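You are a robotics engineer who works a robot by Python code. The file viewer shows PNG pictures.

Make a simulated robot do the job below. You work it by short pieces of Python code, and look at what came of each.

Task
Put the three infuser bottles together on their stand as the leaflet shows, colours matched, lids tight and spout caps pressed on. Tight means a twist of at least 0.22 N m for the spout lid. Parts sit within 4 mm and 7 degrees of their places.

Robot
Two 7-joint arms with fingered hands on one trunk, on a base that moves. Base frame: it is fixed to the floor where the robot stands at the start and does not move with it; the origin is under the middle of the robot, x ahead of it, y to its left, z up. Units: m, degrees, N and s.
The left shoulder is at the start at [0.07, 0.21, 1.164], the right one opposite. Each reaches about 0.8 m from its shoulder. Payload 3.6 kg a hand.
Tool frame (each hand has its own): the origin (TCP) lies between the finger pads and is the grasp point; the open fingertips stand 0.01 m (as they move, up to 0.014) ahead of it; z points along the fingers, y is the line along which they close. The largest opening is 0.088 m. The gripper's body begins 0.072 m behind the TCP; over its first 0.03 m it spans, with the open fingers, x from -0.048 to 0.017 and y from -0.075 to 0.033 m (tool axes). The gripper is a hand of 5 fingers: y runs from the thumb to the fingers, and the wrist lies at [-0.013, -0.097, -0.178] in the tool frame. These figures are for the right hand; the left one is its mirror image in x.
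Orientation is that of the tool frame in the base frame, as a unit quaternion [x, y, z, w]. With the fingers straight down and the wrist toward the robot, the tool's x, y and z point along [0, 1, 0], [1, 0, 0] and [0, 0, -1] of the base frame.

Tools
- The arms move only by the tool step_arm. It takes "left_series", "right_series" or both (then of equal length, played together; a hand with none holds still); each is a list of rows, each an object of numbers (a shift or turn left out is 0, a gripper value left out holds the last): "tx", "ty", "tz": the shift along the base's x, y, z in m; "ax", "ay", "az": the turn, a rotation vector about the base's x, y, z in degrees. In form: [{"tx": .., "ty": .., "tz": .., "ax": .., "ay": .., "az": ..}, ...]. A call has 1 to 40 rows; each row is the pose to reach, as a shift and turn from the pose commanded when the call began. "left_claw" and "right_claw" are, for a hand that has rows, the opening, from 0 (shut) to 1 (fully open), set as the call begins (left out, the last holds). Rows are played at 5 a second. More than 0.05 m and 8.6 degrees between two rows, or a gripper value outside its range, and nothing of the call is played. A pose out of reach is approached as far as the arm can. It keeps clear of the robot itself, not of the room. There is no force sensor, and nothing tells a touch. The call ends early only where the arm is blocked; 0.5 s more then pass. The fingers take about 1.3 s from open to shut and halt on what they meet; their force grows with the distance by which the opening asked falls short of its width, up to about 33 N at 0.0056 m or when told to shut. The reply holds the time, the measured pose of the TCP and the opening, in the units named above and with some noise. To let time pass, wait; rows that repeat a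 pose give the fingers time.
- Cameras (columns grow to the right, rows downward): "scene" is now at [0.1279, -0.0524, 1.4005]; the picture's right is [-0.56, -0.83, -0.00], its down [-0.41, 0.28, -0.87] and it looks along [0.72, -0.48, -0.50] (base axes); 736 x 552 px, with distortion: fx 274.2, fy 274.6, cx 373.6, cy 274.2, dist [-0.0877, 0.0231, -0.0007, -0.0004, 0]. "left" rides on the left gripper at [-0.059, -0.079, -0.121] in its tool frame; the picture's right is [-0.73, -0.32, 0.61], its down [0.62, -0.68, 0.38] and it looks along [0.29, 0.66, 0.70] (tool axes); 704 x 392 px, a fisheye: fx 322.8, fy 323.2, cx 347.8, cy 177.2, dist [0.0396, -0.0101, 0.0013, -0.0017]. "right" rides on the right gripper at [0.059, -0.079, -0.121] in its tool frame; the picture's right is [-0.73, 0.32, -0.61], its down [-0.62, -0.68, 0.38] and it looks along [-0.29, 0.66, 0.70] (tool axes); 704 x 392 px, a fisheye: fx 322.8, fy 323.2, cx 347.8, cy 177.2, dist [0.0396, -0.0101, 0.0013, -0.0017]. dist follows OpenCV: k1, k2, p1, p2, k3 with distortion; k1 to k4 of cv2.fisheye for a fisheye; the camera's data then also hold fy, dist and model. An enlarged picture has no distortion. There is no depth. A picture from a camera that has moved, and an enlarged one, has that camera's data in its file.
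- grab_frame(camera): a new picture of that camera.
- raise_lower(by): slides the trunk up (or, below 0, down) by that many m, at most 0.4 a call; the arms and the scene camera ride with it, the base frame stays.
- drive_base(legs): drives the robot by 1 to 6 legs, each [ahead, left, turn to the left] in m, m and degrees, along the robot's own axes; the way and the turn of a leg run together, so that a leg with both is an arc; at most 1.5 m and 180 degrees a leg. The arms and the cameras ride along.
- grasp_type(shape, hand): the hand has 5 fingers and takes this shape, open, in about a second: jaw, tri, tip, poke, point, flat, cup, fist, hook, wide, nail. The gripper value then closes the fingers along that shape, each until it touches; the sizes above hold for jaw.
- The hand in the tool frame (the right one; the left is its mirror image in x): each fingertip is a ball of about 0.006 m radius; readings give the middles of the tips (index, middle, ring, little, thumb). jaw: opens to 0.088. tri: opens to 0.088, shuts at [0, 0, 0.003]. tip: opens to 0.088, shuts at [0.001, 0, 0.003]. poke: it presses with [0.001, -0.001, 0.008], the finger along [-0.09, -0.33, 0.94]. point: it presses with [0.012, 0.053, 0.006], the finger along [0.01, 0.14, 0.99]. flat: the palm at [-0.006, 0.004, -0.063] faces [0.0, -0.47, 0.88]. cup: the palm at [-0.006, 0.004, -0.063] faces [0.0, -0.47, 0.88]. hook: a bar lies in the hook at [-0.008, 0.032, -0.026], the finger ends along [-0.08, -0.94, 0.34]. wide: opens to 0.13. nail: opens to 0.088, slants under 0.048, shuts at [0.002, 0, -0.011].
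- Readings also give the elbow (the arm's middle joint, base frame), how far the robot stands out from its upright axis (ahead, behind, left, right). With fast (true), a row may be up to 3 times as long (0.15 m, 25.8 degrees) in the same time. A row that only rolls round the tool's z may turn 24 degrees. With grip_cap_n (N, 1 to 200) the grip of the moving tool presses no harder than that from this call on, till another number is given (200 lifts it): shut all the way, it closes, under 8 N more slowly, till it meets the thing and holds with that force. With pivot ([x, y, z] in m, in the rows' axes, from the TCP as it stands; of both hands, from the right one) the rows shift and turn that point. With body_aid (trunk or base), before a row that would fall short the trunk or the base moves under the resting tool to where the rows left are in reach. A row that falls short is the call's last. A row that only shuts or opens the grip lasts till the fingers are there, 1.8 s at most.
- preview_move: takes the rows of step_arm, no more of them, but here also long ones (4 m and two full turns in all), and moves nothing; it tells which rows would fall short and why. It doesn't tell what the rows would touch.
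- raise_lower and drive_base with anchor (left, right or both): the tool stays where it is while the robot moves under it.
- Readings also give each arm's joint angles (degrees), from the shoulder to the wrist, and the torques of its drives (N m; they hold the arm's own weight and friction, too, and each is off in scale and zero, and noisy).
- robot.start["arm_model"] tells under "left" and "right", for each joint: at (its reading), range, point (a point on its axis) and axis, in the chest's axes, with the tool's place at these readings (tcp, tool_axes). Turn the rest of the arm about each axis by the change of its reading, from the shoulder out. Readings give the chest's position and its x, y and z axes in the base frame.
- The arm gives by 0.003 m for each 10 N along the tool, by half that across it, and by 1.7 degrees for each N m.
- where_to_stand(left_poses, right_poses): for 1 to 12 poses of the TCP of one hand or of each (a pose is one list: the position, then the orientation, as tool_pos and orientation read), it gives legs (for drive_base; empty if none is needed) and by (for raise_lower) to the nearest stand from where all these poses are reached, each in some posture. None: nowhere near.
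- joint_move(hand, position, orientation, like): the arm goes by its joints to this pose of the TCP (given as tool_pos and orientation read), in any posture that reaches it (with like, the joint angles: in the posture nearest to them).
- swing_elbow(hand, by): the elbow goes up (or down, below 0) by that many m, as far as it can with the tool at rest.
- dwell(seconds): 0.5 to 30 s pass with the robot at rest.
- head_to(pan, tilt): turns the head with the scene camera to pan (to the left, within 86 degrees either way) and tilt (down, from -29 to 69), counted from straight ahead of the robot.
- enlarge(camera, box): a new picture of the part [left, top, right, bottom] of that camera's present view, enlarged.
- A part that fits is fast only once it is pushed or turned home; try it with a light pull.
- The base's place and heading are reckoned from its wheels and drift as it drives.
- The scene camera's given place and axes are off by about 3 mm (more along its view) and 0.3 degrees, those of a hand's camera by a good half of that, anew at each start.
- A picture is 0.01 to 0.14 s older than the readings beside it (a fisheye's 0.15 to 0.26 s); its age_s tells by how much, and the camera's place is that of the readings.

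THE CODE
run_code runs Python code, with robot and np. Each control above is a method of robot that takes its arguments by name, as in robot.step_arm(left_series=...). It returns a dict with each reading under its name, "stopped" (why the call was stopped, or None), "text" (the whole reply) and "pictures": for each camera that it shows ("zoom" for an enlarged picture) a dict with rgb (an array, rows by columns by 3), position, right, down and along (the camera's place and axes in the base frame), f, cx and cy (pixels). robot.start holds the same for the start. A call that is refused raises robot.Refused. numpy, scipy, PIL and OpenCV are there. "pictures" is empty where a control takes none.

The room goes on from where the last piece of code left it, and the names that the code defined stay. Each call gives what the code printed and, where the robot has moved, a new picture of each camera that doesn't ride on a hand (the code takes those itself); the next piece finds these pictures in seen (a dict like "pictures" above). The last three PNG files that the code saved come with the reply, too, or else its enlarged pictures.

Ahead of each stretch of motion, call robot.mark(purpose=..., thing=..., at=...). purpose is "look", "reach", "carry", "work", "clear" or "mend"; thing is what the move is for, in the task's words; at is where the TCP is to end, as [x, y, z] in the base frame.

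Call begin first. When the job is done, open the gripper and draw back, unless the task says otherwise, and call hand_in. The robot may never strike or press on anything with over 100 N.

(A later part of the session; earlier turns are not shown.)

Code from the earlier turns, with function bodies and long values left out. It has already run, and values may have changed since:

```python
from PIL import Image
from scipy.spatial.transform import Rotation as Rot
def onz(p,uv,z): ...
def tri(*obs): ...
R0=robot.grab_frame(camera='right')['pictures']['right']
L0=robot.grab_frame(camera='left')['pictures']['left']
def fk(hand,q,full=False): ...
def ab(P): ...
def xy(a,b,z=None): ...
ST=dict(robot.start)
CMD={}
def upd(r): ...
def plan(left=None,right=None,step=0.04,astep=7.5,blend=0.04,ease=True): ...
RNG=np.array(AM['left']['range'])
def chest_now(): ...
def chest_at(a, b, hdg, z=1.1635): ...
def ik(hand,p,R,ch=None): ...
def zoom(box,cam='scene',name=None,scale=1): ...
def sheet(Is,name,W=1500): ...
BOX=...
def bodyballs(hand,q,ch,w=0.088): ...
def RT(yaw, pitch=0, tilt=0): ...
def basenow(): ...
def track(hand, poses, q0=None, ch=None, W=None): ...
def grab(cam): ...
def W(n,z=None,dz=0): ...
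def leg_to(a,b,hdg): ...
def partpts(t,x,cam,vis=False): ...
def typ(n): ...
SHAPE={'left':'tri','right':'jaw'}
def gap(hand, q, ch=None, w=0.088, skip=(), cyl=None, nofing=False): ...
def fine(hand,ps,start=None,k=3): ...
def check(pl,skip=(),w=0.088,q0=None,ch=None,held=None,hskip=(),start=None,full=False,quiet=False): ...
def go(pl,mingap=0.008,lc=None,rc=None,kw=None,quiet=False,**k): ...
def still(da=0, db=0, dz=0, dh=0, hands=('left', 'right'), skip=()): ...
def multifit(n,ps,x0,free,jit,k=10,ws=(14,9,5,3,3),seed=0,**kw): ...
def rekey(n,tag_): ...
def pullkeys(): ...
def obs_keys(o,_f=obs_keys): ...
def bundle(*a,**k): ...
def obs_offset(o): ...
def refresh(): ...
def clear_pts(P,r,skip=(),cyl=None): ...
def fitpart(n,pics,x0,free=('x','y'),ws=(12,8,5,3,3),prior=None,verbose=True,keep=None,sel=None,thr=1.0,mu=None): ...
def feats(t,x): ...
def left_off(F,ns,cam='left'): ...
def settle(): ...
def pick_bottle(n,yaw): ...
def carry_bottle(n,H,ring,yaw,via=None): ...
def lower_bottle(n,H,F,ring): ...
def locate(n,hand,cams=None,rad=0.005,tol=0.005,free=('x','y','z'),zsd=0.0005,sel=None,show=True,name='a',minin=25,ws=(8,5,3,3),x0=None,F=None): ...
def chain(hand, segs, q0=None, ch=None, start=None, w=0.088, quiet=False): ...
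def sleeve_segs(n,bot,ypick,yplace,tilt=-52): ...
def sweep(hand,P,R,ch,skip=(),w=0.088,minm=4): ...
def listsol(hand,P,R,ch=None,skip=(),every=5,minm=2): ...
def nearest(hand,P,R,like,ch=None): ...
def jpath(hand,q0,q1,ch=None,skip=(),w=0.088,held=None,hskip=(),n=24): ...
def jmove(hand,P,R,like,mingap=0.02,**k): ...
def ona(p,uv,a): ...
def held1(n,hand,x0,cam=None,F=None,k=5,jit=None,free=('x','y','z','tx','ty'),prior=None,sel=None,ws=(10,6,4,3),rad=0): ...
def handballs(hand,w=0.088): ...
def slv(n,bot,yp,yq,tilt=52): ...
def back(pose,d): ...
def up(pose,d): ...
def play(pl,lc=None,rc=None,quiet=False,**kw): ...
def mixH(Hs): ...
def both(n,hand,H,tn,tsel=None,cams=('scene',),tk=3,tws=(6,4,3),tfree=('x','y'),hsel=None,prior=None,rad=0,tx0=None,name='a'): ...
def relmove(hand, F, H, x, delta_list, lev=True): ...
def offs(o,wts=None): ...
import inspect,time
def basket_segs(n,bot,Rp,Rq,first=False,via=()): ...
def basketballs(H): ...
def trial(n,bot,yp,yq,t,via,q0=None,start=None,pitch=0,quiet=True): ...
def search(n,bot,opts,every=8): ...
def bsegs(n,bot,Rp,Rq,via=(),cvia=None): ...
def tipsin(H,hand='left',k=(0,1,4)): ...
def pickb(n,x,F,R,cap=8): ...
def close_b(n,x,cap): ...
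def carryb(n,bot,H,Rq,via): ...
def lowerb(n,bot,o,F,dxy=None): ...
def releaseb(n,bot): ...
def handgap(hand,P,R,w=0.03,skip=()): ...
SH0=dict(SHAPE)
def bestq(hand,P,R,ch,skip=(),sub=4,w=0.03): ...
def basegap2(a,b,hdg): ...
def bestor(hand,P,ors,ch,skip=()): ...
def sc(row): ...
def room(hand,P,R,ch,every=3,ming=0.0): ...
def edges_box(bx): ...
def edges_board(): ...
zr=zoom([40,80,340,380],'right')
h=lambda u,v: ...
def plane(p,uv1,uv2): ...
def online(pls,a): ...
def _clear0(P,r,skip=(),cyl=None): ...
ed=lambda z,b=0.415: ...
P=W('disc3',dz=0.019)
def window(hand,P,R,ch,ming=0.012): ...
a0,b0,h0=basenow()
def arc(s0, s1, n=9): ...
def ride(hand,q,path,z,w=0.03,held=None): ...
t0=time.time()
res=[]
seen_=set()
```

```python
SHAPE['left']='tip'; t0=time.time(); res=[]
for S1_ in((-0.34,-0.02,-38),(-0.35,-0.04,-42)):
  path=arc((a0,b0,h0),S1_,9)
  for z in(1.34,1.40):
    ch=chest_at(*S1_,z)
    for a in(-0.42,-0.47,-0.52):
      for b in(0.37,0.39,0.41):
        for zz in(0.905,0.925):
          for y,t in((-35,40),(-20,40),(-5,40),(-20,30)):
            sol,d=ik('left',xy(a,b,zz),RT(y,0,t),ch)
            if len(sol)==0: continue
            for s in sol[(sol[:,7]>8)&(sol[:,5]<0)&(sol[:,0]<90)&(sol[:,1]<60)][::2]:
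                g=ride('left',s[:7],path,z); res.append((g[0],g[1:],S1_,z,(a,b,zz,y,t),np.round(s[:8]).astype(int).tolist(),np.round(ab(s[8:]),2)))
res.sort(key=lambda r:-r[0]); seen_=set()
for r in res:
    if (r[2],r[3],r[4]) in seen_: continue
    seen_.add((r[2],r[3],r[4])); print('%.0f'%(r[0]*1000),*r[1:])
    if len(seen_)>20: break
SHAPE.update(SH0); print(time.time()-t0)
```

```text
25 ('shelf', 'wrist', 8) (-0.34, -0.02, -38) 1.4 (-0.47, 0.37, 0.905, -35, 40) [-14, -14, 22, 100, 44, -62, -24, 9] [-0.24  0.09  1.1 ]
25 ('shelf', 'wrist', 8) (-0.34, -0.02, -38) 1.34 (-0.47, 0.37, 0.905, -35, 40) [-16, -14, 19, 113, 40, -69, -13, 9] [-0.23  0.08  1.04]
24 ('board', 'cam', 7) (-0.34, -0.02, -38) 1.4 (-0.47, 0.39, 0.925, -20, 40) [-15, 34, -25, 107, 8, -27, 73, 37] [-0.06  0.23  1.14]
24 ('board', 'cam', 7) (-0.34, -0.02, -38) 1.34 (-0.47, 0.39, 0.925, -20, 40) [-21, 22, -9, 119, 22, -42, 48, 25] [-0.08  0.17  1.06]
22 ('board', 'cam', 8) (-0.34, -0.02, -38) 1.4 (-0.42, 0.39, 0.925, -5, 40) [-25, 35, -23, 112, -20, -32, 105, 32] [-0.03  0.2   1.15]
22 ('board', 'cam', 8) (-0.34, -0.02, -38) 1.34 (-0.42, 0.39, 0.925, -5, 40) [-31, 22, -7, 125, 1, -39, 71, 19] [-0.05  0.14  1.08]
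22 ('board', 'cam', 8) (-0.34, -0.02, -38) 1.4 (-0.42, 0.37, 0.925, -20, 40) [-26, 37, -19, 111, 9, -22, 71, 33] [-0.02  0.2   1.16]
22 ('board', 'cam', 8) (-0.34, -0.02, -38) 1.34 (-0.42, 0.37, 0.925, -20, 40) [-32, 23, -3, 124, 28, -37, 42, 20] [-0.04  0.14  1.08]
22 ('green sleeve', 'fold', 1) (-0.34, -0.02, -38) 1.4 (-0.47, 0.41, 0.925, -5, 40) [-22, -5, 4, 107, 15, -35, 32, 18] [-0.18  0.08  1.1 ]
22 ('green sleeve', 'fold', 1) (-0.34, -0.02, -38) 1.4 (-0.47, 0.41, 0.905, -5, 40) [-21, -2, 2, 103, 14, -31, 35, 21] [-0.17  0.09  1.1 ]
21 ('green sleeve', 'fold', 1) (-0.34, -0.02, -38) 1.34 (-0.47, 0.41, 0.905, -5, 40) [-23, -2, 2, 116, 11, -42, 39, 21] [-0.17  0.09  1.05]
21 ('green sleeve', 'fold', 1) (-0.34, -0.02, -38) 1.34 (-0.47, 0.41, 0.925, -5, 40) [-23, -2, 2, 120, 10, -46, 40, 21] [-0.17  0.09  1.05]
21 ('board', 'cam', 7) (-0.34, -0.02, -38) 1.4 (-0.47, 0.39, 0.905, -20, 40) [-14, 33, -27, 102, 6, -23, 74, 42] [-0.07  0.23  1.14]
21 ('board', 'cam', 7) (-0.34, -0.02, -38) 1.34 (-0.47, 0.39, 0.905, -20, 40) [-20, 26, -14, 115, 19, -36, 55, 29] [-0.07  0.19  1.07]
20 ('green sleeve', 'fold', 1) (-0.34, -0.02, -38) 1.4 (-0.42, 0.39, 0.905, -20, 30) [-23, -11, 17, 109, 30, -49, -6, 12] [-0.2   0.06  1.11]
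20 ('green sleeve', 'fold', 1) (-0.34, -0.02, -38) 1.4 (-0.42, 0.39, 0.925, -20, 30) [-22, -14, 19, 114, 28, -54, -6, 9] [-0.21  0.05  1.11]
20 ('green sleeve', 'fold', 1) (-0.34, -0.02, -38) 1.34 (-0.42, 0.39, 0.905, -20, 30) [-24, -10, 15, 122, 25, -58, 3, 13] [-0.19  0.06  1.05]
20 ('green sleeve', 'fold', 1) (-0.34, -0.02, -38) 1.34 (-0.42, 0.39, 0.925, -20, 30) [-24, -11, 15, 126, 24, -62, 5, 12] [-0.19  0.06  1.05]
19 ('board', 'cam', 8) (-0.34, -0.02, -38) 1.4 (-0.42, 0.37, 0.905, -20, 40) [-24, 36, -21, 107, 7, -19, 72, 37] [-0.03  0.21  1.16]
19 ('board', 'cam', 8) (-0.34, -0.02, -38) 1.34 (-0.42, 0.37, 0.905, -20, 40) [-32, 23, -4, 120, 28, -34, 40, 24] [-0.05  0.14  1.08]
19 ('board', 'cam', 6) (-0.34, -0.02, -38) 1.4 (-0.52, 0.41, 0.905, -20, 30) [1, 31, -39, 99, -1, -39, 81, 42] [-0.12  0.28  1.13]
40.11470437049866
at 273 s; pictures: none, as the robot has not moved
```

```python
SHAPE['left']='tip'
def anchored(hand,pose,q0,chs,w=0.03,quiet=False):
    q=np.array(q0,float); G=[];M=[];miss=0
    for ch in chs:
        (q,e),=track(hand,[pose],q,ch); G.append(gap(hand,q,ch,w)); M.append(np.minimum(q-RNG[:,0],RNG[:,1]-q)); miss=max(miss,e)
    i=int(np.argmin([g[0] for g in G])); j=int(np.argmin([m.min() for m in M])); E=fk(hand,q,True)[2][3]@ch[1].T+ch[0]
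    if not quiet: print('  anchored gap %.0f %s/%s at %d/%d | margin %.0f j%d | miss %.4f | end q %s elbow %s'%(G[i][0]*1000,G[i][1],G[i][2],i,len(chs),M[j].min(),M[j].argmin()+1,miss,np.round(q).astype(int).tolist(),np.round(ab(E),2)))
    return q
S1_=(-0.34,-0.02,-38); zc=ST['chest position'][2]; print(zc)
end=CMD['left']; P3=W('disc3',dz=0.019)
for Ey,M_,zl_ in((-15,(-0.52,0.395,0.912),1.19),(-15,(-0.58,0.41,0.915),1.19)):
    E=(xy(-0.25,0.36,0.94),RT(Ey,0,38)); M=(xy(*M_),RT(-20,0,40)); R3_=RT(-15,0,40); print('--',Ey,M_)
    q,st,w=chain('left',[('toE',[up(end,0.045),(xy(-0.12,0.28,1.09),RT(-18,0,15)),E],('purple basket',),None)],w=0.07)
    q=anchored('left',E,q['left'],[chest_at(*s,zc) for s in arc((a0,b0,h0),S1_,25)])
    q,st,w=chain('left',[('toM',[(xy(-0.38,0.39,0.92),RT(-20,0,40)),M],(),None)],q0={'left':q},start=E,ch=chest_at(*S1_,zc),w=0.04)
    q=anchored('left',M,q['left'],[chest_at(*S1_,z) for z in np.linspace(zc,zl_,15)])
    q,st,w=chain('left',[('in',[(xy(-0.63,0.48,0.905),R3_),(P3+[0,0,0.022],R3_)],(),None),('down',[(P3,R3_)],('disc3',),None)],q0={'left':q},start=M,ch=chest_at(*S1_,zl_),w=0.04)
SHAPE.update(SH0)
```

```text
1.4059
-- -15 (-0.52, 0.395, 0.912)
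  toE      left rows 12 gap 12 mm purple bottle neck/finger row 0 | margin 26 j4 row 1 | miss 0.0001 | end q [47, 8, -68, 39, 102, -29, -13] elbow [-0.02  0.05  1.21]
  anchored gap 5 purple basket/fore at 11/25 | margin 7 j1 | miss 0.0001 | end q [-59, 44, 4, 114, 13, -2, 72] elbow [0.06 0.16 1.27]
  toM      left rows 9 gap 32 mm shelf/wrist row 6 | margin 9 j1 row 0 | miss 0.0001 | end q [-8, 25, -27, 98, 8, -28, 67] elbow [-0.12  0.22  1.12]
  anchored gap 23 table/upper at 14/15 | margin 9 j4 | miss 0.0001 | end q [0, 32, -20, 135, 18, -68, 72] elbow [-0.11  0.28  0.92]
  in       left rows 8 gap 3 mm shelf/wrist row 3 | margin 11 j4 row 0 | miss 0.0000 | end q [38, 5, -31, 75, 11, -55, 69] elbow [-0.34  0.33  0.96]
  down     left rows 1 gap 10 mm table/thumb row 0 | margin 27 j2 row 0 | miss 0.0000 | end q [37, 4, -31, 72, 10, -51, 69] elbow [-0.34  0.33  0.96]
-- -15 (-0.58, 0.41, 0.915)
  toE      left rows 12 gap 12 mm purple bottle neck/finger row 0 | margin 26 j4 row 1 | miss 0.0001 | end q [47, 8, -68, 39, 102, -29, -13] elbow [-0.02  0.05  1.21]
  anchored gap 5 purple basket/fore at 11/25 | margin 7 j1 | miss 0.0001 | end q [-59, 44, 4, 114, 13, -2, 72] elbow [0.06 0.16 1.27]
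  toM      left rows 10 gap 18 mm shelf/wrist row 9 | margin 9 j1 row 0 | miss 0.0000 | end q [2, 18, -30, 89, 7, -30, 66] elbow [-0.17  0.24  1.11]
  anchored gap 9 table/upper at 14/15 | margin 10 j6 | miss 0.0000 | end q [10, 23, -25, 125, 15, -71, 70] elbow [-0.18  0.29  0.91]
  in       left rows 7 gap 2 mm shelf/wrist row 1 | margin 10 j6 row 0 | miss 0.0000 | end q [37, 4, -30, 75, 10, -55, 67] elbow [-0.34  0.33  0.96]
  down     left rows 1 gap 10 mm table/thumb row 0 | margin 26 j2 row 0 | miss 0.0000 | end q [36, 3, -30, 72, 10, -52, 67] elbow [-0.34  0.33  0.96]
at 273 s; pictures: none, as the robot has not moved
```

```python
SHAPE['left']='tip'; t0=time.time(); res=[]
S1_=(-0.34,-0.02,-38); path=arc((a0,b0,h0),S1_,9); ch=chest_at(*S1_,zc)
for a in(-0.3,-0.34,-0.38):
  for b in(0.33,0.36):
    for zz in(0.93,0.97):
      for y,t in((-30,35),(-15,35),(-15,20),(0,30)):
        sol,d=ik('left',xy(a,b,zz),RT(y,0,t),ch)
        if len(sol)==0: continue
        for s in sol[(sol[:,7]>10)&(sol[:,5]<-12)&(sol[:,0]<90)&(sol[:,1]<90)][::3]:
            g=ride('left',s[:7],path,zc); res.append((g[0],g[1:],(a,b,zz,y,t),np.round(s[:8]).astype(int).tolist(),np.round(ab(s[8:]),2)))
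res.sort(key=lambda r:-r[0]); seen_={}
for r in res:
    seen_[r[2]]=seen_.get(r[2],0)+1
    if seen_[r[2]]<=2: print('%.0f'%(r[0]*1000),*r[1:])
    if len(seen_)>14: break
SHAPE.update(SH0); print(time.time()-t0)
```

```text
45 ('purple bottle', 'fold', 3) (-0.34, 0.33, 0.97, -15, 35) [-44, -9, 20, 128, 44, -47, -3, 14] [-0.13 -0.01  1.17]
45 ('purple bottle', 'fold', 3) (-0.34, 0.33, 0.97, -15, 35) [-46, -1, 15, 128, 42, -41, 6, 16] [-0.09  0.    1.17]
41 ('green sleeve', 'fold', 3) (-0.34, 0.33, 0.93, -15, 35) [-40, -12, 22, 119, 49, -45, -13, 11] [-0.15 -0.01  1.16]
41 ('green sleeve', 'fold', 3) (-0.34, 0.33, 0.93, -15, 35) [-43, -5, 17, 119, 47, -39, -5, 18] [-0.11  0.    1.16]
41 ('purple bottle', 'fold', 4) (-0.3, 0.33, 0.97, 0, 30) [-50, -13, 19, 132, 29, -38, 13, 10] [-0.13 -0.04  1.19]
41 ('purple bottle', 'fold', 4) (-0.3, 0.33, 0.97, 0, 30) [-53, -5, 15, 132, 22, -35, 26, 12] [-0.09 -0.03  1.2 ]
41 ('purple bottle', 'fold', 3) (-0.3, 0.33, 0.97, -15, 20) [-48, -8, 18, 134, 26, -48, 4, 10] [-0.11 -0.02  1.18]
41 ('purple bottle', 'fold', 3) (-0.3, 0.33, 0.97, -15, 20) [-50, 0, 14, 134, 22, -45, 15, 10] [-0.07 -0.    1.19]
39 ('green sleeve', 'fold', 3) (-0.3, 0.33, 0.93, -15, 20) [-45, -9, 19, 125, 29, -43, -2, 14] [-0.12 -0.01  1.17]
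38 ('green sleeve', 'fold', 3) (-0.3, 0.33, 0.93, -15, 20) [-48, -1, 14, 125, 24, -39, 9, 18] [-0.09  0.    1.18]
37 ('green sleeve', 'fold', 4) (-0.3, 0.33, 0.93, 0, 30) [-48, -12, 18, 123, 31, -32, 10, 11] [-0.13 -0.03  1.18]
37 ('green sleeve', 'fold', 4) (-0.3, 0.33, 0.93, 0, 30) [-50, -4, 13, 123, 23, -28, 24, 16] [-0.09 -0.02  1.19]
37 ('purple bottle', 'palm', 3) (-0.34, 0.33, 0.97, -30, 35) [-35, -11, 29, 125, 53, -66, -20, 12] [-0.16  0.01  1.14]
37 ('purple bottle', 'palm', 3) (-0.34, 0.33, 0.97, -30, 35) [-39, -4, 24, 125, 54, -60, -15, 19] [-0.12  0.02  1.15]
31 ('purple bottle neck', 'wrist', 5) (-0.34, 0.33, 0.93, -30, 35) [-33, -12, 29, 116, 55, -63, -27, 11] [-0.16  0.02  1.14]
31 ('purple bottle neck', 'wrist', 5) (-0.34, 0.33, 0.93, -30, 35) [-37, -5, 23, 116, 56, -56, -22, 18] [-0.13  0.03  1.14]
30 ('purple bottle', 'palm', 4) (-0.3, 0.33, 0.97, -15, 35) [-47, -6, 25, 127, 54, -47, -7, 17] [-0.1  -0.01  1.18]
30 ('purple bottle', 'palm', 4) (-0.3, 0.33, 0.97, -15, 35) [-50, 1, 20, 127, 53, -40, 0, 16] [-0.07  0.    1.19]
30 ('board', 'cam', 8) (-0.34, 0.36, 0.97, 0, 30) [-25, 62, -41, 130, -30, -57, 133, 14] [0.02 0.29 1.25]
30 ('board', 'cam', 8) (-0.34, 0.36, 0.97, 0, 30) [-11, 67, -58, 130, -31, -61, 141, 14] [0.01 0.32 1.26]
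29 ('board', 'cam', 8) (-0.38, 0.36, 0.97, -15, 35) [14, 70, -80, 125, -34, -47, 146, 19] [-0.02  0.36  1.28]
29 ('board', 'cam', 8) (-0.38, 0.36, 0.97, -15, 35) [-6, 67, -57, 125, -31, -43, 136, 19] [-0.    0.33  1.26]
28 ('board', 'cam', 8) (-0.34, 0.36, 0.93, 0, 30) [-29, 53, -35, 121, -33, -49, 129, 23] [0.02 0.25 1.22]
28 ('board', 'cam', 8) (-0.34, 0.36, 0.93, 0, 30) [-20, 59, -47, 121, -34, -54, 137, 23] [0.01 0.29 1.23]
28 ('board', 'thumb', 8) (-0.38, 0.33, 0.97, -30, 35) [35, 72, -105, 125, -41, -38, 149, 19] [-0.03  0.39  1.3 ]
28 ('board', 'thumb', 8) (-0.38, 0.33, 0.97, -30, 35) [10, 72, -76, 125, -36, -33, 138, 19] [-0.01  0.36  1.29]
28 ('board', 'cam', 8) (-0.34, 0.36, 0.97, -15, 20) [-24, 63, -36, 131, -17, -52, 109, 13] [0.02 0.3  1.26]
28 ('board', 'cam', 8) (-0.34, 0.36, 0.97, -15, 20) [-11, 69, -53, 131, -20, -55, 118, 13] [0.01 0.33 1.27]
27 ('green sleeve', 'palm', 4) (-0.3, 0.33, 0.93, -15, 35) [-42, -11, 28, 119, 58, -48, -19, 12] [-0.14 -0.01  1.16]
4.800936937332153
at 273 s; pictures: none, as the robot has not moved
```

```python
SHAPE['left']='tip'
E=(xy(-0.34,0.335,0.965),RT(-15,0,35)); sol,d=ik('left',*E,ch); fam=sol[(sol[:,7]>10)&(sol[:,5]<-12)&(sol[:,0]<40)&(sol[:,1]<60)]
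R3_=RT(-15,0,42); zl_=1.20
def wayin(q,quiet=False):
    M=(xy(-0.56,0.47,0.89),R3_)
    q,st,w=chain('left',[('toM',[(xy(-0.40,0.40,0.905),RT(-15,0,41)),(xy(-0.48,0.455,0.89),R3_),M],(),None)],q0={'left':q},start=E,ch=chest_at(*S1_,zc),w=0.04)
    q=anchored('left',M,q['left'],[chest_at(*S1_,z) for z in np.linspace(zc,zl_,15)])
    q,st,w=chain('left',[('in',[(xy(-0.64,0.50,0.89),R3_),(P3+[0,0,0.020],R3_)],(),None),('down',[(P3,R3_)],('disc3',),None)],q0={'left':q},start=M,ch=chest_at(*S1_,zl_),w=0.04)
for s in fam[::2]:
    g=ride('left',s[:7],path,zc); print(np.round(s[:8]).astype(int).tolist(),np.round(ab(s[8:]),2),'ride %.0f'%(g[0]*1000),g[1:])
    if g[0]>0.03: wayin(s[:7])
SHAPE.update(SH0)
```

```text
', 'fold', 3)
  toM      left rows 9 gap 14 mm tray/thumb row 8 | margin 19 j4 row 0 | miss 0.0000 | end q [1, 2, -3, 78, 29, -29, 23] elbow [-0.23  0.2   1.1 ]
  anchored gap -6 table/upper at 14/15 | margin 12 j6 | miss 0.0000 | end q [3, -2, 1, 116, 15, -69, 37] elbow [-0.25  0.19  0.9 ]
  in       left rows 7 gap -52 mm board/upper row 6 | margin 10 j2 row 6 | miss 0.0001 | end q [31, -13, -5, 74, 1, -53, 44] elbow [-0.38  0.26  0.96]
  down     left rows 1 gap -52 mm board/upper row 0 | margin 10 j2 row 0 | miss 0.0000 | end q [30, -13, -5, 71, 2, -50, 44] elbow [-0.38  0.26  0.96]
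[-49, 17, 6, 127, 29, -30, 32, 17] [-0.02  0.06  1.19] ride 40 ('purple bottle', 'fold', 3)
  toM      left rows 9 gap 14 mm tray/thumb row 8 | margin 19 j4 row 0 | miss 0.0001 | end q [1, 6, -9, 78, 27, -27, 31] elbow [-0.22  0.21  1.1 ]
  anchored gap -6 table/upper at 14/15 | margin 14 j6 | miss 0.0000 | end q [3, 4, -3, 116, 16, -67, 44] elbow [-0.23  0.21  0.9 ]
  in       left rows 7 gap -44 mm board/upper row 6 | margin 14 j2 row 6 | miss 0.0001 | end q [31, -9, -10, 74, 3, -53, 49] elbow [-0.37  0.27  0.96]
  down     left rows 1 gap -43 mm board/upper row 0 | margin 14 j2 row 0 | miss 0.0000 | end q [31, -9, -10, 71, 3, -50, 49] elbow [-0.37  0.27  0.96]
[-49, 22, 3, 127, 22, -27, 43, 17] [-0.    0.08  1.2 ] ride 40 ('purple bottle', 'fold', 3)
  toM      left rows 9 gap 14 mm tray/thumb row 8 | margin 19 j1 row 0 | miss 0.0000 | end q [2, 10, -14, 78, 24, -25, 40] elbow [-0.2   0.23  1.1 ]
  anchored gap -1 table/upper at 14/15 | margin 16 j6 | miss 0.0000 | end q [4, 11, -8, 116, 17, -65, 51] elbow [-0.2   0.24  0.9 ]
  in       left rows 7 gap -29 mm board/upper row 6 | margin 16 j6 row 0 | miss 0.0001 | end q [32, -5, -16, 74, 6, -53, 55] elbow [-0.36  0.29  0.96]
  down     left rows 1 gap -29 mm board/upper row 0 | margin 18 j2 row 0 | miss 0.0000 | end q [32, -5, -16, 71, 6, -49, 54] elbow [-0.36  0.29  0.96]
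[-49, 27, 0, 127, 14, -26, 54, 17] [0.01 0.1  1.21] ride 40 ('purple bottle', 'fold', 3)
  toM      left rows 9 gap 14 mm tray/thumb row 8 | margin 19 j1 row 0 | miss 0.0000 | end q [4, 15, -21, 78, 20, -23, 51] elbow [-0.19  0.24  1.11]
  anchored gap 9 table/upper at 14/15 | margin 19 j6 | miss 0.0000 | end q [6, 19, -14, 116, 18, -62, 60] elbow [-0.18  0.26  0.91]
  in       left rows 7 gap -8 mm board/upper row 6 | margin 19 j6 row 0 | miss 0.0001 | end q [34, -1, -22, 74, 8, -52, 61] elbow [-0.35  0.31  0.96]
  down     left rows 1 gap -9 mm board/upper row 0 | margin 22 j2 row 0 | miss 0.0000 | end q [33, -1, -23, 71, 8, -49, 61] elbow [-0.34  0.3   0.96]
[-49, 33, -3, 127, 6, -25, 67, 17] [0.02 0.13 1.21] ride 40 ('purple bottle', 'fold', 3)
  toM      left rows 9 gap 14 mm tray/thumb row 8 | margin 19 j1 row 0 | miss 0.0001 | end q [6, 19, -27, 78, 14, -22, 64] elbow [-0.18  0.26  1.12]
  anchored gap 18 tray/thumb at 0/15 | margin 21 j6 | miss 0.0000 | end q [8, 27, -21, 116, 19, -60, 70] elbow [-0.15  0.3   0.93]
  in       left rows 7 gap 16 mm board/upper row 6 | margin 21 j6 row 0 | miss 0.0001 | end q [36, 4, -30, 74, 11, -51, 68] elbow [-0.33  0.33  0.97]
  down     left rows 1 gap 10 mm table/thumb row 0 | margin 27 j2 row 0 | miss 0.0000 | end q [36, 4, -30, 71, 11, -48, 68] elbow [-0.33  0.32  0.96]
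[-49, 38, -6, 127, -4, -25, 80, 17] [0.03 0.15 1.22] ride 40 ('purple bottle', 'fold', 3)
  toM      left rows 9 gap 14 mm tray/thumb row 8 | margin 19 j4 row 0 | miss 0.0001 | end q [8, 23, -34, 78, 8, -21, 76] elbow [-0.17  0.28  1.12]
  anchored gap 15 shelf/fore at 0/15 | margin 24 j6 | miss 0.0001 | end q [12, 35, -28, 116, 18, -57, 80] elbow [-0.14  0.33  0.95]
  in       left rows 7 gap 17 mm tray/thumb row 0 | margin 24 j6 row 1 | miss 0.0001 | end q [39, 9, -38, 74, 14, -50, 75] elbow [-0.32  0.35  0.98]
  down     left rows 1 gap 10 mm table/thumb row 0 | margin 31 j2 row 0 | miss 0.0000 | end q [38, 8, -38, 71, 13, -47, 75] elbow [-0.32  0.34  0.97]
[-48, 43, -10, 127, -13, -26, 93, 17] [0.04 0.17 1.23] ride 40 ('purple bottle', 'fold', 3)
  toM      left rows 9 gap 11 mm shelf/fore row 8 | margin 19 j4 row 0 | miss 0.0001 | end q [11, 26, -40, 78, 2, -20, 88] elbow [-0.17  0.29  1.13]
  anchored gap 11 shelf/fore at 0/15 | margin 27 j6 | miss 0.0001 | end q [17, 41, -37, 116, 18, -54, 89] elbow [-0.13  0.35  0.97]
  in       left rows 7 gap 17 mm tray/thumb row 0 | margin 26 j6 row 1 | miss 0.0001 | end q [42, 12, -45, 74, 16, -49, 82] elbow [-0.32  0.37  0.99]
  down     left rows 1 gap 10 mm table/thumb row 0 | margin 34 j6 row 0 | miss 0.0000 | end q [42, 12, -45, 71, 15, -46, 82] elbow [-0.32  0.36  0.99]
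[-46, 48, -14, 127, -21, -27, 104, 17] [0.04 0.2  1.24] ride 40 ('purple bottle', 'fold', 3)
  toM      left rows 9 gap 4 mm shelf/fore row 8 | margin 19 j4 row 0 | miss 0.0001 | end q [13, 28, -45, 78, -3, -20, 98] elbow [-0.17  0.31  1.14]
  anchored gap 4 shelf/fore at 0/15 | margin 28 j4 | miss 0.0001 | end q [23, 45, -44, 116, 17, -52, 96] elbow [-0.12  0.37  1.  ]
  in       left rows 7 gap 17 mm tray/thumb row 0 | margin 28 j6 row 1 | miss 0.0001 | end q [46, 15, -51, 74, 18, -48, 87] elbow [-0.31  0.38  1.  ]
  down     left rows 1 gap 10 mm table/thumb row 0 | margin 35 j6 row 0 | miss 0.0000 | end q [45, 14, -52, 71, 17, -44, 87] elbow [-0.31  0.37  1.  ]
[-44, 53, -18, 127, -28, -29, 115, 17] [0.04 0.22 1.25] ride 40 ('purple bottle', 'fold', 3)
  toM      left rows 9 gap -2 mm shelf/fore row 8 | margin 19 j4 row 0 | miss 0.0001 | end q [15, 30, -50, 78, -7, -21, 106] elbow [-0.17  0.32  1.14]
  anchored gap -4 shelf/fore at 4/15 | margin 28 j4 | miss 0.0001 | end q [27, 48, -50, 116, 16, -51, 102] elbow [-0.12  0.39  1.01]
  in       left rows 7 gap 17 mm tray/thumb row 0 | margin 29 j6 row 1 | miss 0.0001 | end q [48, 17, -57, 74, 19, -46, 92] elbow [-0.31  0.39  1.01]
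  down     left rows 1 gap 10 mm table/thumb row 0 | margin 36 j6 row 0 | miss 0.0000 | end q [47, 16, -57, 71, 18, -43, 92] elbow [-0.31  0.38  1.01]
[-41, 58, -24, 127, -33, -32, 124, 17] [0.04 0.25 1.26] ride 40 ('purple bottle', 'fold', 3)
  toM      left rows 9 gap -7 mm shelf/fore row 8 | margin 19 j4 row 0 | miss 0.0001 | end q [17, 32, -54, 78, -11, -21, 112] elbow [-0.17  0.33  1.15]
  anchored gap -16 shelf/fore at 7/15 | margin 28 j4 | miss 0.0001 | end q [32, 50, -56, 116, 15, -50, 106] elbow [-0.12  0.4   1.03]
  in       left rows 7 gap 6 mm shelf/upper row 2 | margin 29 j4 row 0 | miss 0.0001 | end q [51, 18, -61, 74, 20, -46, 95] elbow [-0.31  0.4   1.02]
  down     left rows 1 gap 10 mm table/thumb row 0 | margin 37 j6 row 0 | miss 0.0000 | end q [50, 17, -61, 71, 19, -43, 96] elbow [-0.31  0.39  1.02]
[-43, -9, 20, 127, 45, -47, -3, 14] [-0.13 -0.01  1.16] ride 40 ('purple bottle', 'fold', 3)
  toM      left rows 9 gap -10 mm board/fore row 8 | margin 12 j2 row 8 | miss 0.0001 | end q [2, -11, 14, 78, 32, -36, 0] elbow [-0.28  0.16  1.11]
  anchored gap -40 board/fore at 14/15 | margin 4 j2 | miss 0.0000 | end q [5, -19, 13, 116, 11, -73, 18] elbow [-0.33  0.15  0.91]
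  in       left rows 7 gap -53 mm board/upper row 6 | margin 0 j2 row 6 | miss 0.0001 | end q [31, -23, 9, 74, -5, -53, 31] elbow [-0.41  0.23  0.97]
  down     left rows 1 gap -53 mm board/upper row 0 | margin 0 j2 row 0 | miss 0.0000 | end q [31, -22, 9, 71, -4, -50, 31] elbow [-0.41  0.23  0.97]
[-45, -4, 17, 127, 43, -43, 2, 17] [-0.1   0.    1.17] ride 40 ('purple bottle', 'fold', 3)
  toM      left rows 9 gap -1 mm board/fore row 8 | margin 15 j2 row 8 | miss 0.0000 | end q [2, -8, 10, 78, 31, -34, 5] elbow [-0.27  0.17  1.1 ]
  anchored gap -29 board/fore at 14/15 | margin 7 j2 | miss 0.0000 | end q [5, -16, 10, 116, 12, -72, 22] elbow [-0.31  0.16  0.91]
  in       left rows 7 gap -53 mm board/upper row 6 | margin 1 j2 row 6 | miss 0.0001 | end q [31, -22, 7, 74, -4, -53, 33] elbow [-0.41  0.23  0.97]
  down     left rows 1 gap -53 mm board/upper row 0 | margin 2 j2 row 0 | miss 0.0000 | end q [30, -21, 7, 71, -3, -50, 32] elbow [-0.4   0.23  0.97]
at 273 s; pictures: none, as the robot has not moved
```

```python
qr=fam[np.abs(fam[:,:7]-np.array([-49,39,-6,127,-5,-25,82])).sum(1).argmin(),:7]; print(np.round(qr))
cp,cR=chest_now(); p_,R_=fk('left',qr); Pr=cR@p_+cp; Rr_=Rot.from_matrix(cR@R_); print(ab(Pr))
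for via in([up(end,0.04)],[up(end,0.04),(xy(-0.01,0.14,1.11),RT(-10,0,10))]):
    c=check(plan(left=via,blend=0.02),w=0.072); jpath('left',c['left'],qr,w=0.072)
qR=np.array(ST['right_joint angles'])
print(ride('right',qR,path,zc,0.088)); 
for z in(1.3,1.2): print(z,ride('right',qR,[S1_],z,0.088), ab(chest_at(*S1_,z)[1]@fk('right',qR)[0]+chest_at(*S1_,z)[0]))
X,e=tri((zr,h(1168,968)),(zr,h(1168,968)))  if False else (None,None)
print(leg_to(*S1_))
zs2=zoom([536,380,736,552],'scene'); Image.fromarray(zs2['rgb']).save('a.png')
```

```text
[-49.  38.  -6. 127.  -4. -25.  80.]
[-0.0273  0.0322  0.965 ]
left rows 1 gap 13 mm purple basket/finger row 0 | margin 25 j4 row 0 | miss 0.0001 | end q [62, 73, -81, 119, 55, -46, 31] elbow [ 0.24 -0.1   1.35]
joint path gap 21 purple basket/thumb at 0.09; tool a -0.11..0.03 b 0.03..0.22 z 0.96..1.11
left rows 5 gap 7 mm purple basket/finger row 0 | margin 8 j4 row 4 | miss 0.0001 | end q [55, 82, -81, 136, 42, -44, 58] elbow [ 0.25 -0.14  1.37]
joint path gap 38 purple basket/finger at 0.00; tool a -0.12..-0.01 b 0.03..0.14 z 0.96..1.11
(0.15686661023149853, 'rack', 'finger', 3)
1.3 (0.23637245298669296, 'rack', 'finger', 0) [-0.9031  0.0101  1.2942]
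1.2 (0.18484276901827096, 'steprack', 'finger', 0) [-0.9031  0.0101  1.1942]
[0.22679511277228265, -0.009237516932828937, -43.19]
at 273 s; pictures: a.png
```

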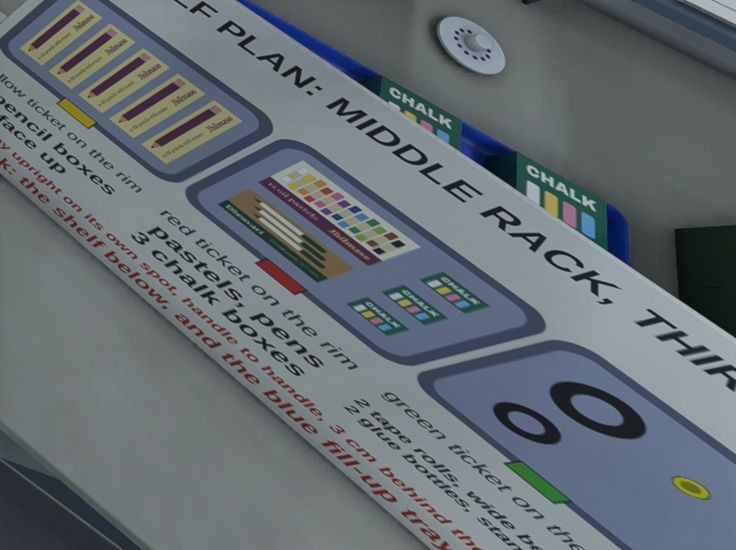

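```python
zc1=zoom([0,200,160,392],'right'); zc2=zoom([560,230,704,392],'left')
Image.fromarray(zc1['rgb']).save('a.png'); Image.fromarray(zc2['rgb']).save('b.png')
print(robot.start.keys()); print({k:v for k,v in robot.start.items() if k in('stands out','chest position','trunk travel left (down, up)')})
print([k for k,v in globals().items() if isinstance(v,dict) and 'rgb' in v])
```

```text
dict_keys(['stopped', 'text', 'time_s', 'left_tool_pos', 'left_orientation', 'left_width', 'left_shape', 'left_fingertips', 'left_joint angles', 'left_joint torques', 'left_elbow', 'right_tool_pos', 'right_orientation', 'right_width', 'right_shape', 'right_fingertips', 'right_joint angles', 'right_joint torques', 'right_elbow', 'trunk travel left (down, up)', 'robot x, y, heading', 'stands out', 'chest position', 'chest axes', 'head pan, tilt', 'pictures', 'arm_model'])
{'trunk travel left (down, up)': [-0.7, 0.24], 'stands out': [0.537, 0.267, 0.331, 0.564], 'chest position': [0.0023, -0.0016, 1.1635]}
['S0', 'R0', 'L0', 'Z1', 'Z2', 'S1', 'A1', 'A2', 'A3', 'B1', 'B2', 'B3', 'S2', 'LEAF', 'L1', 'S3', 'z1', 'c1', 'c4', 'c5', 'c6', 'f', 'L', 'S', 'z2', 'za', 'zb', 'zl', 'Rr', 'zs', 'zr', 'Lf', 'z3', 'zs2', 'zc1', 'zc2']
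at 273 s; pictures: a.png, b.png
```

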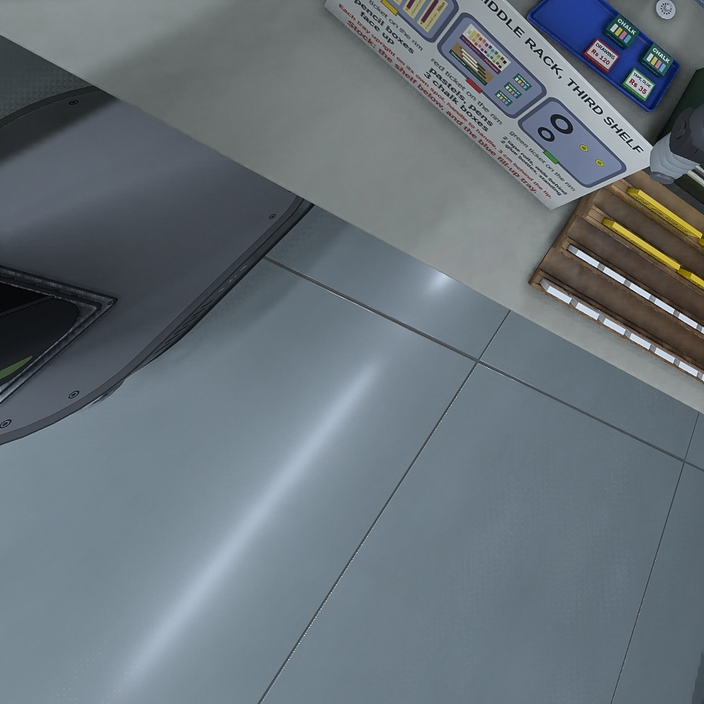

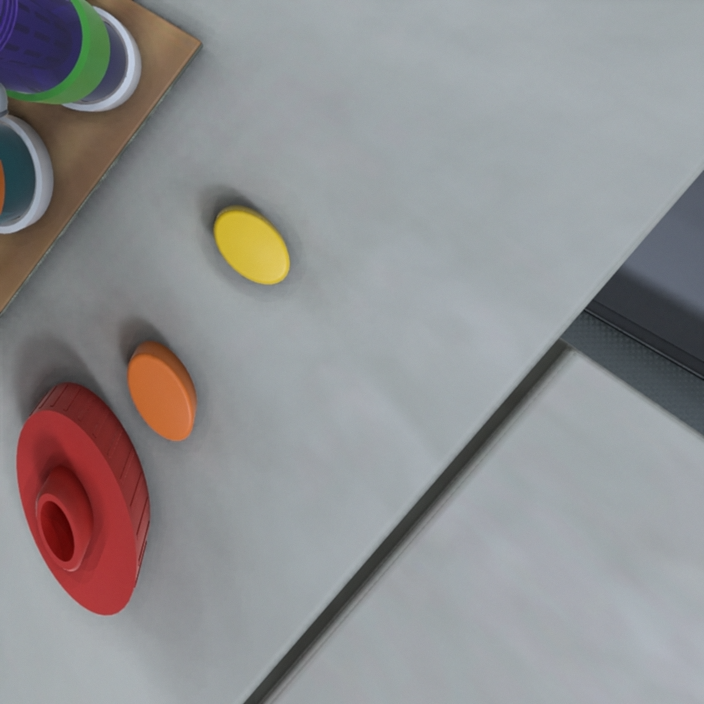

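```python
cp,cR=chest_now(); rel=lambda X:np.round(cR.T@(X-cp*[1,1,0]),3)
for z in(0.15,0.2,0.25,0.3):
    print(z,'edge',rel(onz(zc1,(300,200),z)),rel(onz(zc1,(130,372),z)),'screw',rel(onz(zc1,(272,216),z)),rel(onz(zc1,(73,101),z)),'frame corner',rel(onz(zc1,(117,299),z)),'frame front',rel(onz(zc1,(0,268),z)),'frame side',rel(onz(zc1,(0,400),z)),'column corner',rel(onz(zc1,(80,310),z)))
sheet([Image.fromarray(q['rgb']) for q in(R0,L0)],'a')
```

```text
0.15 edge [ 0.123 -0.199  0.15 ] [-0.153 -0.208  0.15 ] screw [ 0.085 -0.182  0.15 ] [0.135 0.23  0.15 ] frame corner [-0.08  -0.101  0.15 ] frame front [-0.082  0.06   0.15 ] frame side [-0.206 -0.1    0.15 ] column corner [-0.102 -0.074  0.15 ]
0.2 edge [ 0.13  -0.205  0.2  ] [-0.137 -0.214  0.2  ] screw [ 0.092 -0.189  0.2  ] [0.14  0.208 0.2  ] frame corner [-0.067 -0.111  0.2  ] frame front [-0.068  0.044  0.2  ] frame side [-0.188 -0.11   0.2  ] column corner [-0.088 -0.085  0.2  ]
0.25 edge [ 0.136 -0.211  0.25 ] [-0.12 -0.22  0.25] screw [ 0.1   -0.196  0.25 ] [0.146 0.186 0.25 ] frame corner [-0.053 -0.12   0.25 ] frame front [-0.055  0.028  0.25 ] frame side [-0.17 -0.12  0.25] column corner [-0.074 -0.096  0.25 ]
0.3 edge [ 0.142 -0.217  0.3  ] [-0.104 -0.226  0.3  ] screw [ 0.107 -0.203  0.3  ] [0.152 0.164 0.3  ] frame corner [-0.039 -0.13   0.3  ] frame front [-0.041  0.013  0.3  ] frame side [-0.151 -0.13   0.3  ] column corner [-0.059 -0.106  0.3  ]
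at 273 s; pictures: a.png
```

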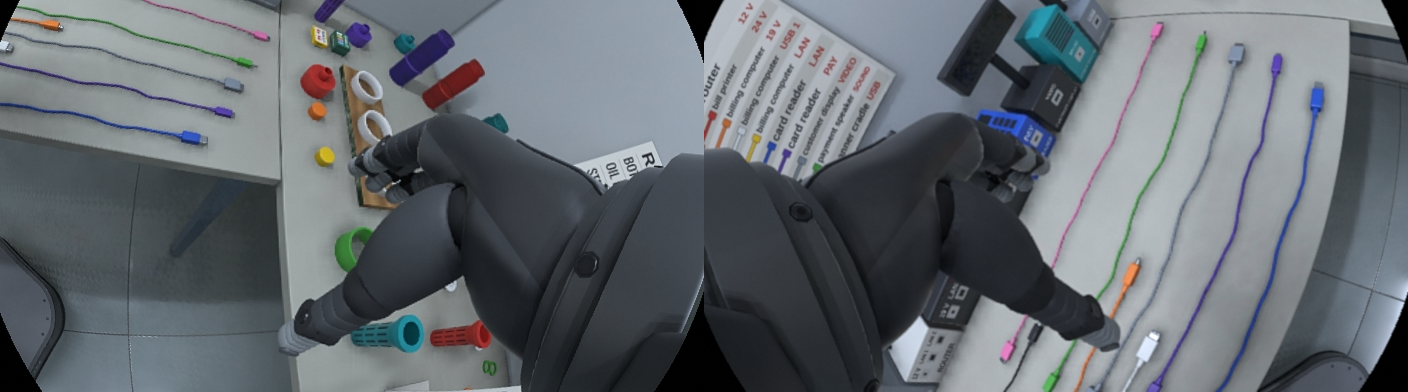

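```python
def colgap(a,b,hdg):
    t=np.radians(hdg); f=np.array([np.sin(t),np.cos(t)]); l=np.array([np.cos(t),-np.sin(t)]); g=9
    for x_ in(-0.058,-0.21):
        for y_ in(-0.106,0.106):
            p=np.array([a,b])+x_*f+y_*l; g=min(g,-p[1],0.005-p[0])
    return g
SHAPE['left']='tip'; res=[]
for a in(-0.38,-0.355,-0.33):
  for b in(-0.03,-0.045,-0.06):
    for hdg in(-48,-40,-33,-26):
      if basegap2(a,b,hdg)<0.03 or colgap(a,b,hdg)<0.025: continue
      for z in(1.2,):
        for y,t in((-15,42),(-25,42)):
            wd,g,c,d=window('left',P3,RT(y,0,t),chest_at(a,b,hdg,z))
            if c is not None: res.append((wd,g,(a,b,hdg,z,y,t),np.round(c[:8]).astype(int).tolist(),np.round(ab(c[8:]),2),round(d,3),round(basegap2(a,b,hdg),3),round(colgap(a,b,hdg),3)))
res.sort(key=lambda r:-r[0])
for r in res[:14]: print('win %.0f g%.0f'%(r[0]*1000,r[1]*1000),*r[2:])
SHAPE.update(SH0)
```

```text
win 68 g34 (-0.355, -0.06, -40, 1.2, -15, 42) [44, 18, -47, 69, 23, -42, 80, 39] [-0.32  0.35  1.  ] 0.526 0.061 0.036
win 66 g30 (-0.38, -0.06, -40, 1.2, -15, 42) [43, 24, -49, 75, 24, -42, 83, 39] [-0.32  0.36  1.  ] 0.51 0.04 0.036
win 62 g34 (-0.355, -0.06, -40, 1.2, -25, 42) [46, 19, -47, 64, 41, -37, 59, 42] [-0.32  0.36  1.01] 0.538 0.061 0.036
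win 62 g29 (-0.38, -0.06, -40, 1.2, -25, 42) [43, 24, -46, 70, 41, -38, 60, 43] [-0.32  0.36  1.  ] 0.522 0.04 0.036
win 61 g34 (-0.38, -0.03, -26, 1.2, -15, 42) [49, 5, -59, 63, 24, -39, 80, 28] [-0.32  0.34  1.01] 0.541 0.032 0.036
win 61 g34 (-0.355, -0.045, -33, 1.2, -15, 42) [48, 9, -53, 62, 23, -40, 80, 32] [-0.32  0.34  1.01] 0.542 0.05 0.036
win 60 g36 (-0.33, -0.06, -40, 1.2, -15, 42) [47, 14, -47, 62, 22, -40, 79, 37] [-0.32  0.34  1.01] 0.543 0.048 0.036
win 55 g33 (-0.355, -0.045, -33, 1.2, -25, 42) [48, 8, -47, 57, 40, -37, 54, 31] [-0.33  0.34  1.01] 0.553 0.05 0.036
win 54 g34 (-0.33, -0.06, -40, 1.2, -25, 42) [50, 15, -47, 56, 41, -35, 57, 38] [-0.32  0.35  1.02] 0.554 0.048 0.036
win 52 g31 (-0.355, -0.03, -26, 1.2, -15, 42) [52, 1, -61, 55, 25, -37, 81, 24] [-0.33  0.34  1.02] 0.558 0.057 0.036
win 51 g32 (-0.33, -0.045, -33, 1.2, -15, 42) [51, 4, -53, 54, 23, -37, 78, 27] [-0.33  0.34  1.02] 0.56 0.056 0.036
win 50 g29 (-0.355, -0.06, -33, 1.2, -15, 42) [51, 10, -56, 58, 27, -37, 79, 33] [-0.33  0.34  1.02] 0.551 0.054 0.051
win 49 g32 (-0.38, -0.03, -26, 1.2, -25, 42) [50, 5, -56, 58, 42, -36, 56, 28] [-0.33  0.35  1.02] 0.552 0.032 0.036
win 44 g28 (-0.38, -0.045, -26, 1.2, -15, 42) [53, 6, -64, 59, 28, -36, 82, 29] [-0.33  0.34  1.03] 0.55 0.033 0.051
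at 273 s; pictures: none, as the robot has not moved
```

```python
SHAPE['left']='tip'
S1_=(-0.355,-0.055,-40); path=arc((a0,b0,h0),S1_,11); ch=chest_at(*S1_,zc); zl_=1.175
print(min(colgap(*s) for s in path),min(basegap2(*s) for s in path))
def wayin(q,E,S,Mp=(-0.49,0.455,0.89)):
    M=(xy(*Mp),R3_)
    q,st,w=chain('left',[('toM',[(xy(-0.40,0.40,0.905),RT(-15,0,41)),M],(),None)],q0={'left':q},start=E,ch=chest_at(*S,zc),w=0.04)
    q=anchored('left',M,q['left'],[chest_at(*S,z) for z in np.linspace(zc,zl_,15)])
    q,st,w=chain('left',[('in',[(xy(-0.56,0.49,0.888),R3_),(xy(-0.66,0.508,0.888),R3_),(P3+[0,0,0.019],R3_)],(),None)],q0={'left':q},start=M,ch=chest_at(*S,zl_),w=0.04)
for Ep in((-0.34,0.32,0.965),):
  E=(xy(*Ep),RT(-15,0,35)); sol,d=ik('left',*E,ch); fam=sol[(sol[:,7]>10)&(sol[:,5]<-12)&(sol[:,0]<40)&(sol[:,1]<56)&(sol[:,1]>26)]
  for s in fam[::2]:
    g=ride('left',s[:7],path,zc); print(np.round(s[:8]).astype(int).tolist(),np.round(ab(s[8:]),2),'ride %.0f'%(g[0]*1000),g[1:])
    wayin(s[:7],E,S1_)
SHAPE.update(SH0)
```

```text
0.031295091074127535 0.041244909523494605
[-51, 28, 6, 125, 24, -24, 48, 15] [-0.    0.08  1.21] ride 27 ('purple bottle', 'fold', 4)
  toM      left rows 7 gap 25 mm shelf/wrist row 6 | margin 17 j1 row 0 | miss 0.0001 | end q [-5, 28, -17, 84, 35, -19, 45] elbow [-0.13  0.22  1.13]
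  anchored gap 20 table/upper at 14/15 | margin 18 j4 | miss 0.0001 | end q [-6, 35, -1, 126, 33, -60, 62] elbow [-0.1   0.25  0.92]
  in       left rows 8 gap -9 mm board/upper row 7 | margin 20 j6 row 2 | miss 0.0001 | end q [37, 7, -23, 76, 16, -55, 62] elbow [-0.35  0.31  0.95]
[-52, 33, 3, 125, 14, -22, 61, 14] [0.01 0.1  1.22] ride 27 ('purple bottle', 'fold', 4)
  toM      left rows 7 gap 25 mm shelf/fore row 6 | margin 17 j1 row 0 | miss 0.0001 | end q [-3, 32, -24, 84, 27, -16, 59] elbow [-0.13  0.24  1.14]
  anchored gap 25 shelf/fore at 0/15 | margin 18 j4 | miss 0.0000 | end q [-5, 45, -7, 126, 32, -54, 73] elbow [-0.08  0.28  0.95]
  in       left rows 8 gap 9 mm board/upper row 7 | margin 20 j4 row 0 | miss 0.0001 | end q [39, 12, -30, 76, 18, -53, 68] elbow [-0.34  0.33  0.96]
[-52, 38, 0, 125, 3, -21, 76, 14] [0.02 0.12 1.23] ride 27 ('purple bottle', 'fold', 4)
  toM      left rows 7 gap 22 mm shelf/fore row 6 | margin 16 j1 row 0 | miss 0.0001 | end q [-1, 36, -29, 84, 17, -14, 75] elbow [-0.12  0.26  1.15]
  anchored gap 22 shelf/fore at 0/15 | margin 18 j4 | miss 0.0000 | end q [-2, 55, -16, 126, 29, -48, 85] elbow [-0.06  0.31  0.99]
  in       left rows 8 gap 18 mm disc3 knob/finger row 6 | margin 20 j4 row 0 | miss 0.0001 | end q [42, 16, -37, 76, 21, -51, 74] elbow [-0.33  0.34  0.97]
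[-52, 43, -3, 125, -8, -21, 91, 14] [0.03 0.15 1.24] ride 27 ('purple bottle', 'fold', 4)
  toM      left rows 7 gap 17 mm shelf/fore row 6 | margin 17 j1 row 0 | miss 0.0001 | end q [1, 39, -35, 84, 7, -14, 89] elbow [-0.12  0.27  1.16]
  anchored gap 17 shelf/fore at 0/15 | margin 18 j4 | miss 0.0000 | end q [5, 64, -26, 126, 26, -44, 96] elbow [-0.05  0.34  1.03]
  in       left rows 8 gap 18 mm disc3 knob/finger row 6 | margin 20 j4 row 0 | miss 0.0001 | end q [45, 19, -44, 76, 23, -49, 80] elbow [-0.32  0.36  0.98]
[-51, 49, -6, 125, -19, -23, 105, 15] [0.03 0.17 1.25] ride 27 ('purple bottle', 'fold', 4)
  toM      left rows 7 gap 13 mm shelf/fore row 6 | margin 18 j1 row 0 | miss 0.0001 | end q [3, 41, -40, 84, -3, -14, 102] elbow [-0.12  0.28  1.16]
  anchored gap 8 shelf/fore at 10/15 | margin 18 j4 | miss 0.0000 | end q [12, 69, -37, 126, 22, -41, 105] elbow [-0.05  0.35  1.06]
  in       left rows 8 gap 15 mm shelf/fore row 0 | margin 20 j4 row 0 | miss 0.0001 | end q [48, 22, -51, 76, 25, -48, 85] elbow [-0.31  0.37  0.99]
[-50, 54, -10, 125, -28, -25, 117, 16] [0.03 0.2  1.26] ride 27 ('purple bottle', 'fold', 4)
  toM      left rows 7 gap 9 mm shelf/fore row 6 | margin 19 j1 row 0 | miss 0.0001 | end q [5, 43, -44, 84, -10, -14, 112] elbow [-0.12  0.29  1.17]
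  anchored gap -6 shelf/fore at 10/15 | margin 18 j4 | miss 0.0000 | end q [19, 71, -45, 126, 20, -40, 110] elbow [-0.06  0.36  1.07]
  in       left rows 8 gap -1 mm shelf/fore row 0 | margin 20 j4 row 0 | miss 0.0001 | end q [51, 24, -56, 76, 26, -46, 89] elbow [-0.31  0.38  1.01]
at 273 s; pictures: none, as the robot has not moved
```

```python
SHAPE['left']='tip'; res=[]
for a in(-0.34,-0.35,-0.36,-0.37):
  for b in(0.30,0.315,0.33):
    for y,t in((-15,35),(-15,28),(-5,35),(-22,35)):
      E=(xy(a,b,0.965),RT(y,0,t)); sol,d=ik('left',*E,ch); s=sol[np.abs(sol[:,:7]-np.array([-50,40,-2,125,0,-21,82])).sum(1).argmin()]
      g=ride('left',s[:7],path,zc); res.append((g[0],g[1:],(a,b,y,t),np.round(s[:8]).astype(int).tolist()))
res.sort(key=lambda r:-r[0])
for r in res[:10]: print('%.0f'%(r[0]*1000),*r[1:])
SHAPE.update(SH0)
```

```text
39 ('board', 'thumb', 10) (-0.34, 0.3, -22, 35) [-54, 46, -3, 125, -3, -17, 83, 12]
37 ('board', 'thumb', 10) (-0.34, 0.3, -15, 28) [-53, 38, -4, 130, -9, -31, 81, 13]
36 ('board', 'thumb', 10) (-0.34, 0.3, -15, 35) [-54, 38, -2, 127, -5, -21, 82, 12]
36 ('board', 'thumb', 10) (-0.34, 0.315, -5, 35) [-53, 27, 1, 127, -6, -26, 80, 13]
35 ('purple bottle', 'fold', 4) (-0.34, 0.315, -15, 28) [-51, 41, -4, 129, -7, -31, 83, 15]
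33 ('board', 'thumb', 10) (-0.34, 0.3, -5, 35) [-55, 27, -1, 128, -12, -26, 85, 11]
32 ('purple bottle', 'fold', 4) (-0.34, 0.315, -15, 35) [-53, 41, -2, 126, -5, -21, 85, 13]
31 ('purple bottle', 'fold', 4) (-0.35, 0.315, -22, 35) [-50, 46, -4, 124, 3, -19, 79, 16]
31 ('purple bottle', 'fold', 4) (-0.35, 0.33, -5, 35) [-49, 30, -1, 126, -7, -29, 84, 17]
30 ('board', 'thumb', 10) (-0.35, 0.315, -15, 28) [-49, 38, -4, 129, -5, -33, 78, 15]
at 273 s; pictures: none, as the robot has not moved
```

```python
E=(xy(-0.34,0.305,0.965),RT(-15,0,28)); qr=nearest('left',*E,[-53,39,-4,130,-9,-31,82],ch)
cp,cR=chest_now(); p_,R_=fk('left',qr); Pr=cR@p_+cp; Rr_=Rot.from_matrix(cR@R_); print(ab(Pr),np.round(qr))
robot.mark(purpose='clear',thing='purple basket',at=[float(v) for v in end[0]+[0,0,0.05]])
go(plan(left=[up(end,0.05)],step=0.03),w=0.072,mingap=0.006)
robot.mark(purpose='reach',thing='strainer disc',at=[float(v) for v in P3])
jmove('left',Pr,Rr_,qr,w=0.072)
upd(robot.grasp_type(shape='tip',hand='left')); SHAPE['left']='tip'; SH0=dict(SHAPE); print(ST['left_fingertips'])
a0,b0,h0=basenow(); path=arc((a0,b0,h0),S1_,15)
print(ride('left',np.array(ST['left_joint angles']),path,ST['chest position'][2],0.088),ride('right',np.array(ST['right_joint angles']),path,ST['chest position'][2],0.088))
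Image.fromarray(grab('left')['rgb']).save('a.png')
```

```text
[-0.0042  0.0165  0.965 ] [-52.  38.  -3. 130.  -7. -31.  80.]
left rows 3 gap 7 mm purple basket/finger row 0 | margin 24 j4 row 2 | miss 0.0001 | end q [64, 73, -80, 120, 56, -47, 31] elbow [ 0.24 -0.1   1.36]
t 273.9 stopped=None
 left p [ 0.7466 -0.589   1.1234] err(mm) [-1.2  0.4  1.2] aerr [-0.   0.1  0. ] w 0.0708 q [63, 74, -80, 120, 57, -47, 30] elb [ 0.74 -0.2   1.36]
 right p [ 0.1516 -0.9431  1.3993] err(mm) [-0.8  0.1  3.4] aerr [-0.   0.  -0.1] w 0.0875 q [49, 115, -28, 119, 106, -66, 17] elb [-0.14 -0.69  1.51]
NOTE ["left joints allow a turn about the tool's z of: [130.0, -50.0]"]
joint path gap 26 purple basket/fold at 0.26; tool a -0.10..0.03 b 0.02..0.22 z 0.97..1.12
t 277.9 stopped=None
 left p [ 0.6043 -0.4371  0.9695] err(mm) [-0.9  0.7  4.5] aerr [ 0.1  0.2 -0.3] w 0.0708 q [-53, 37, -1, 130, -3, -31, 75] elb [ 0.48 -0.05  1.23]
 right p [ 0.151  -0.9417  1.3984] err(mm) [-1.4  1.5  2.5] aerr [-0.   0.  -0.1] w 0.0875 q [49, 115, -27, 119, 106, -66, 17] elb [-0.14 -0.69  1.51]
[[0.0001, 0.046, 0.002], [0.008, -0.0031, -0.036], [0.0212, -0.0059, -0.0474], [0.0306, -0.0073, -0.0522], [-0.0002, -0.0496, 0.0007]]
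(0.04280413894924221, 'board', 'thumb', 14) (0.16252931649404082, 'rack', 'finger', 4)
at 279 s; pictures: scene, a.png
```

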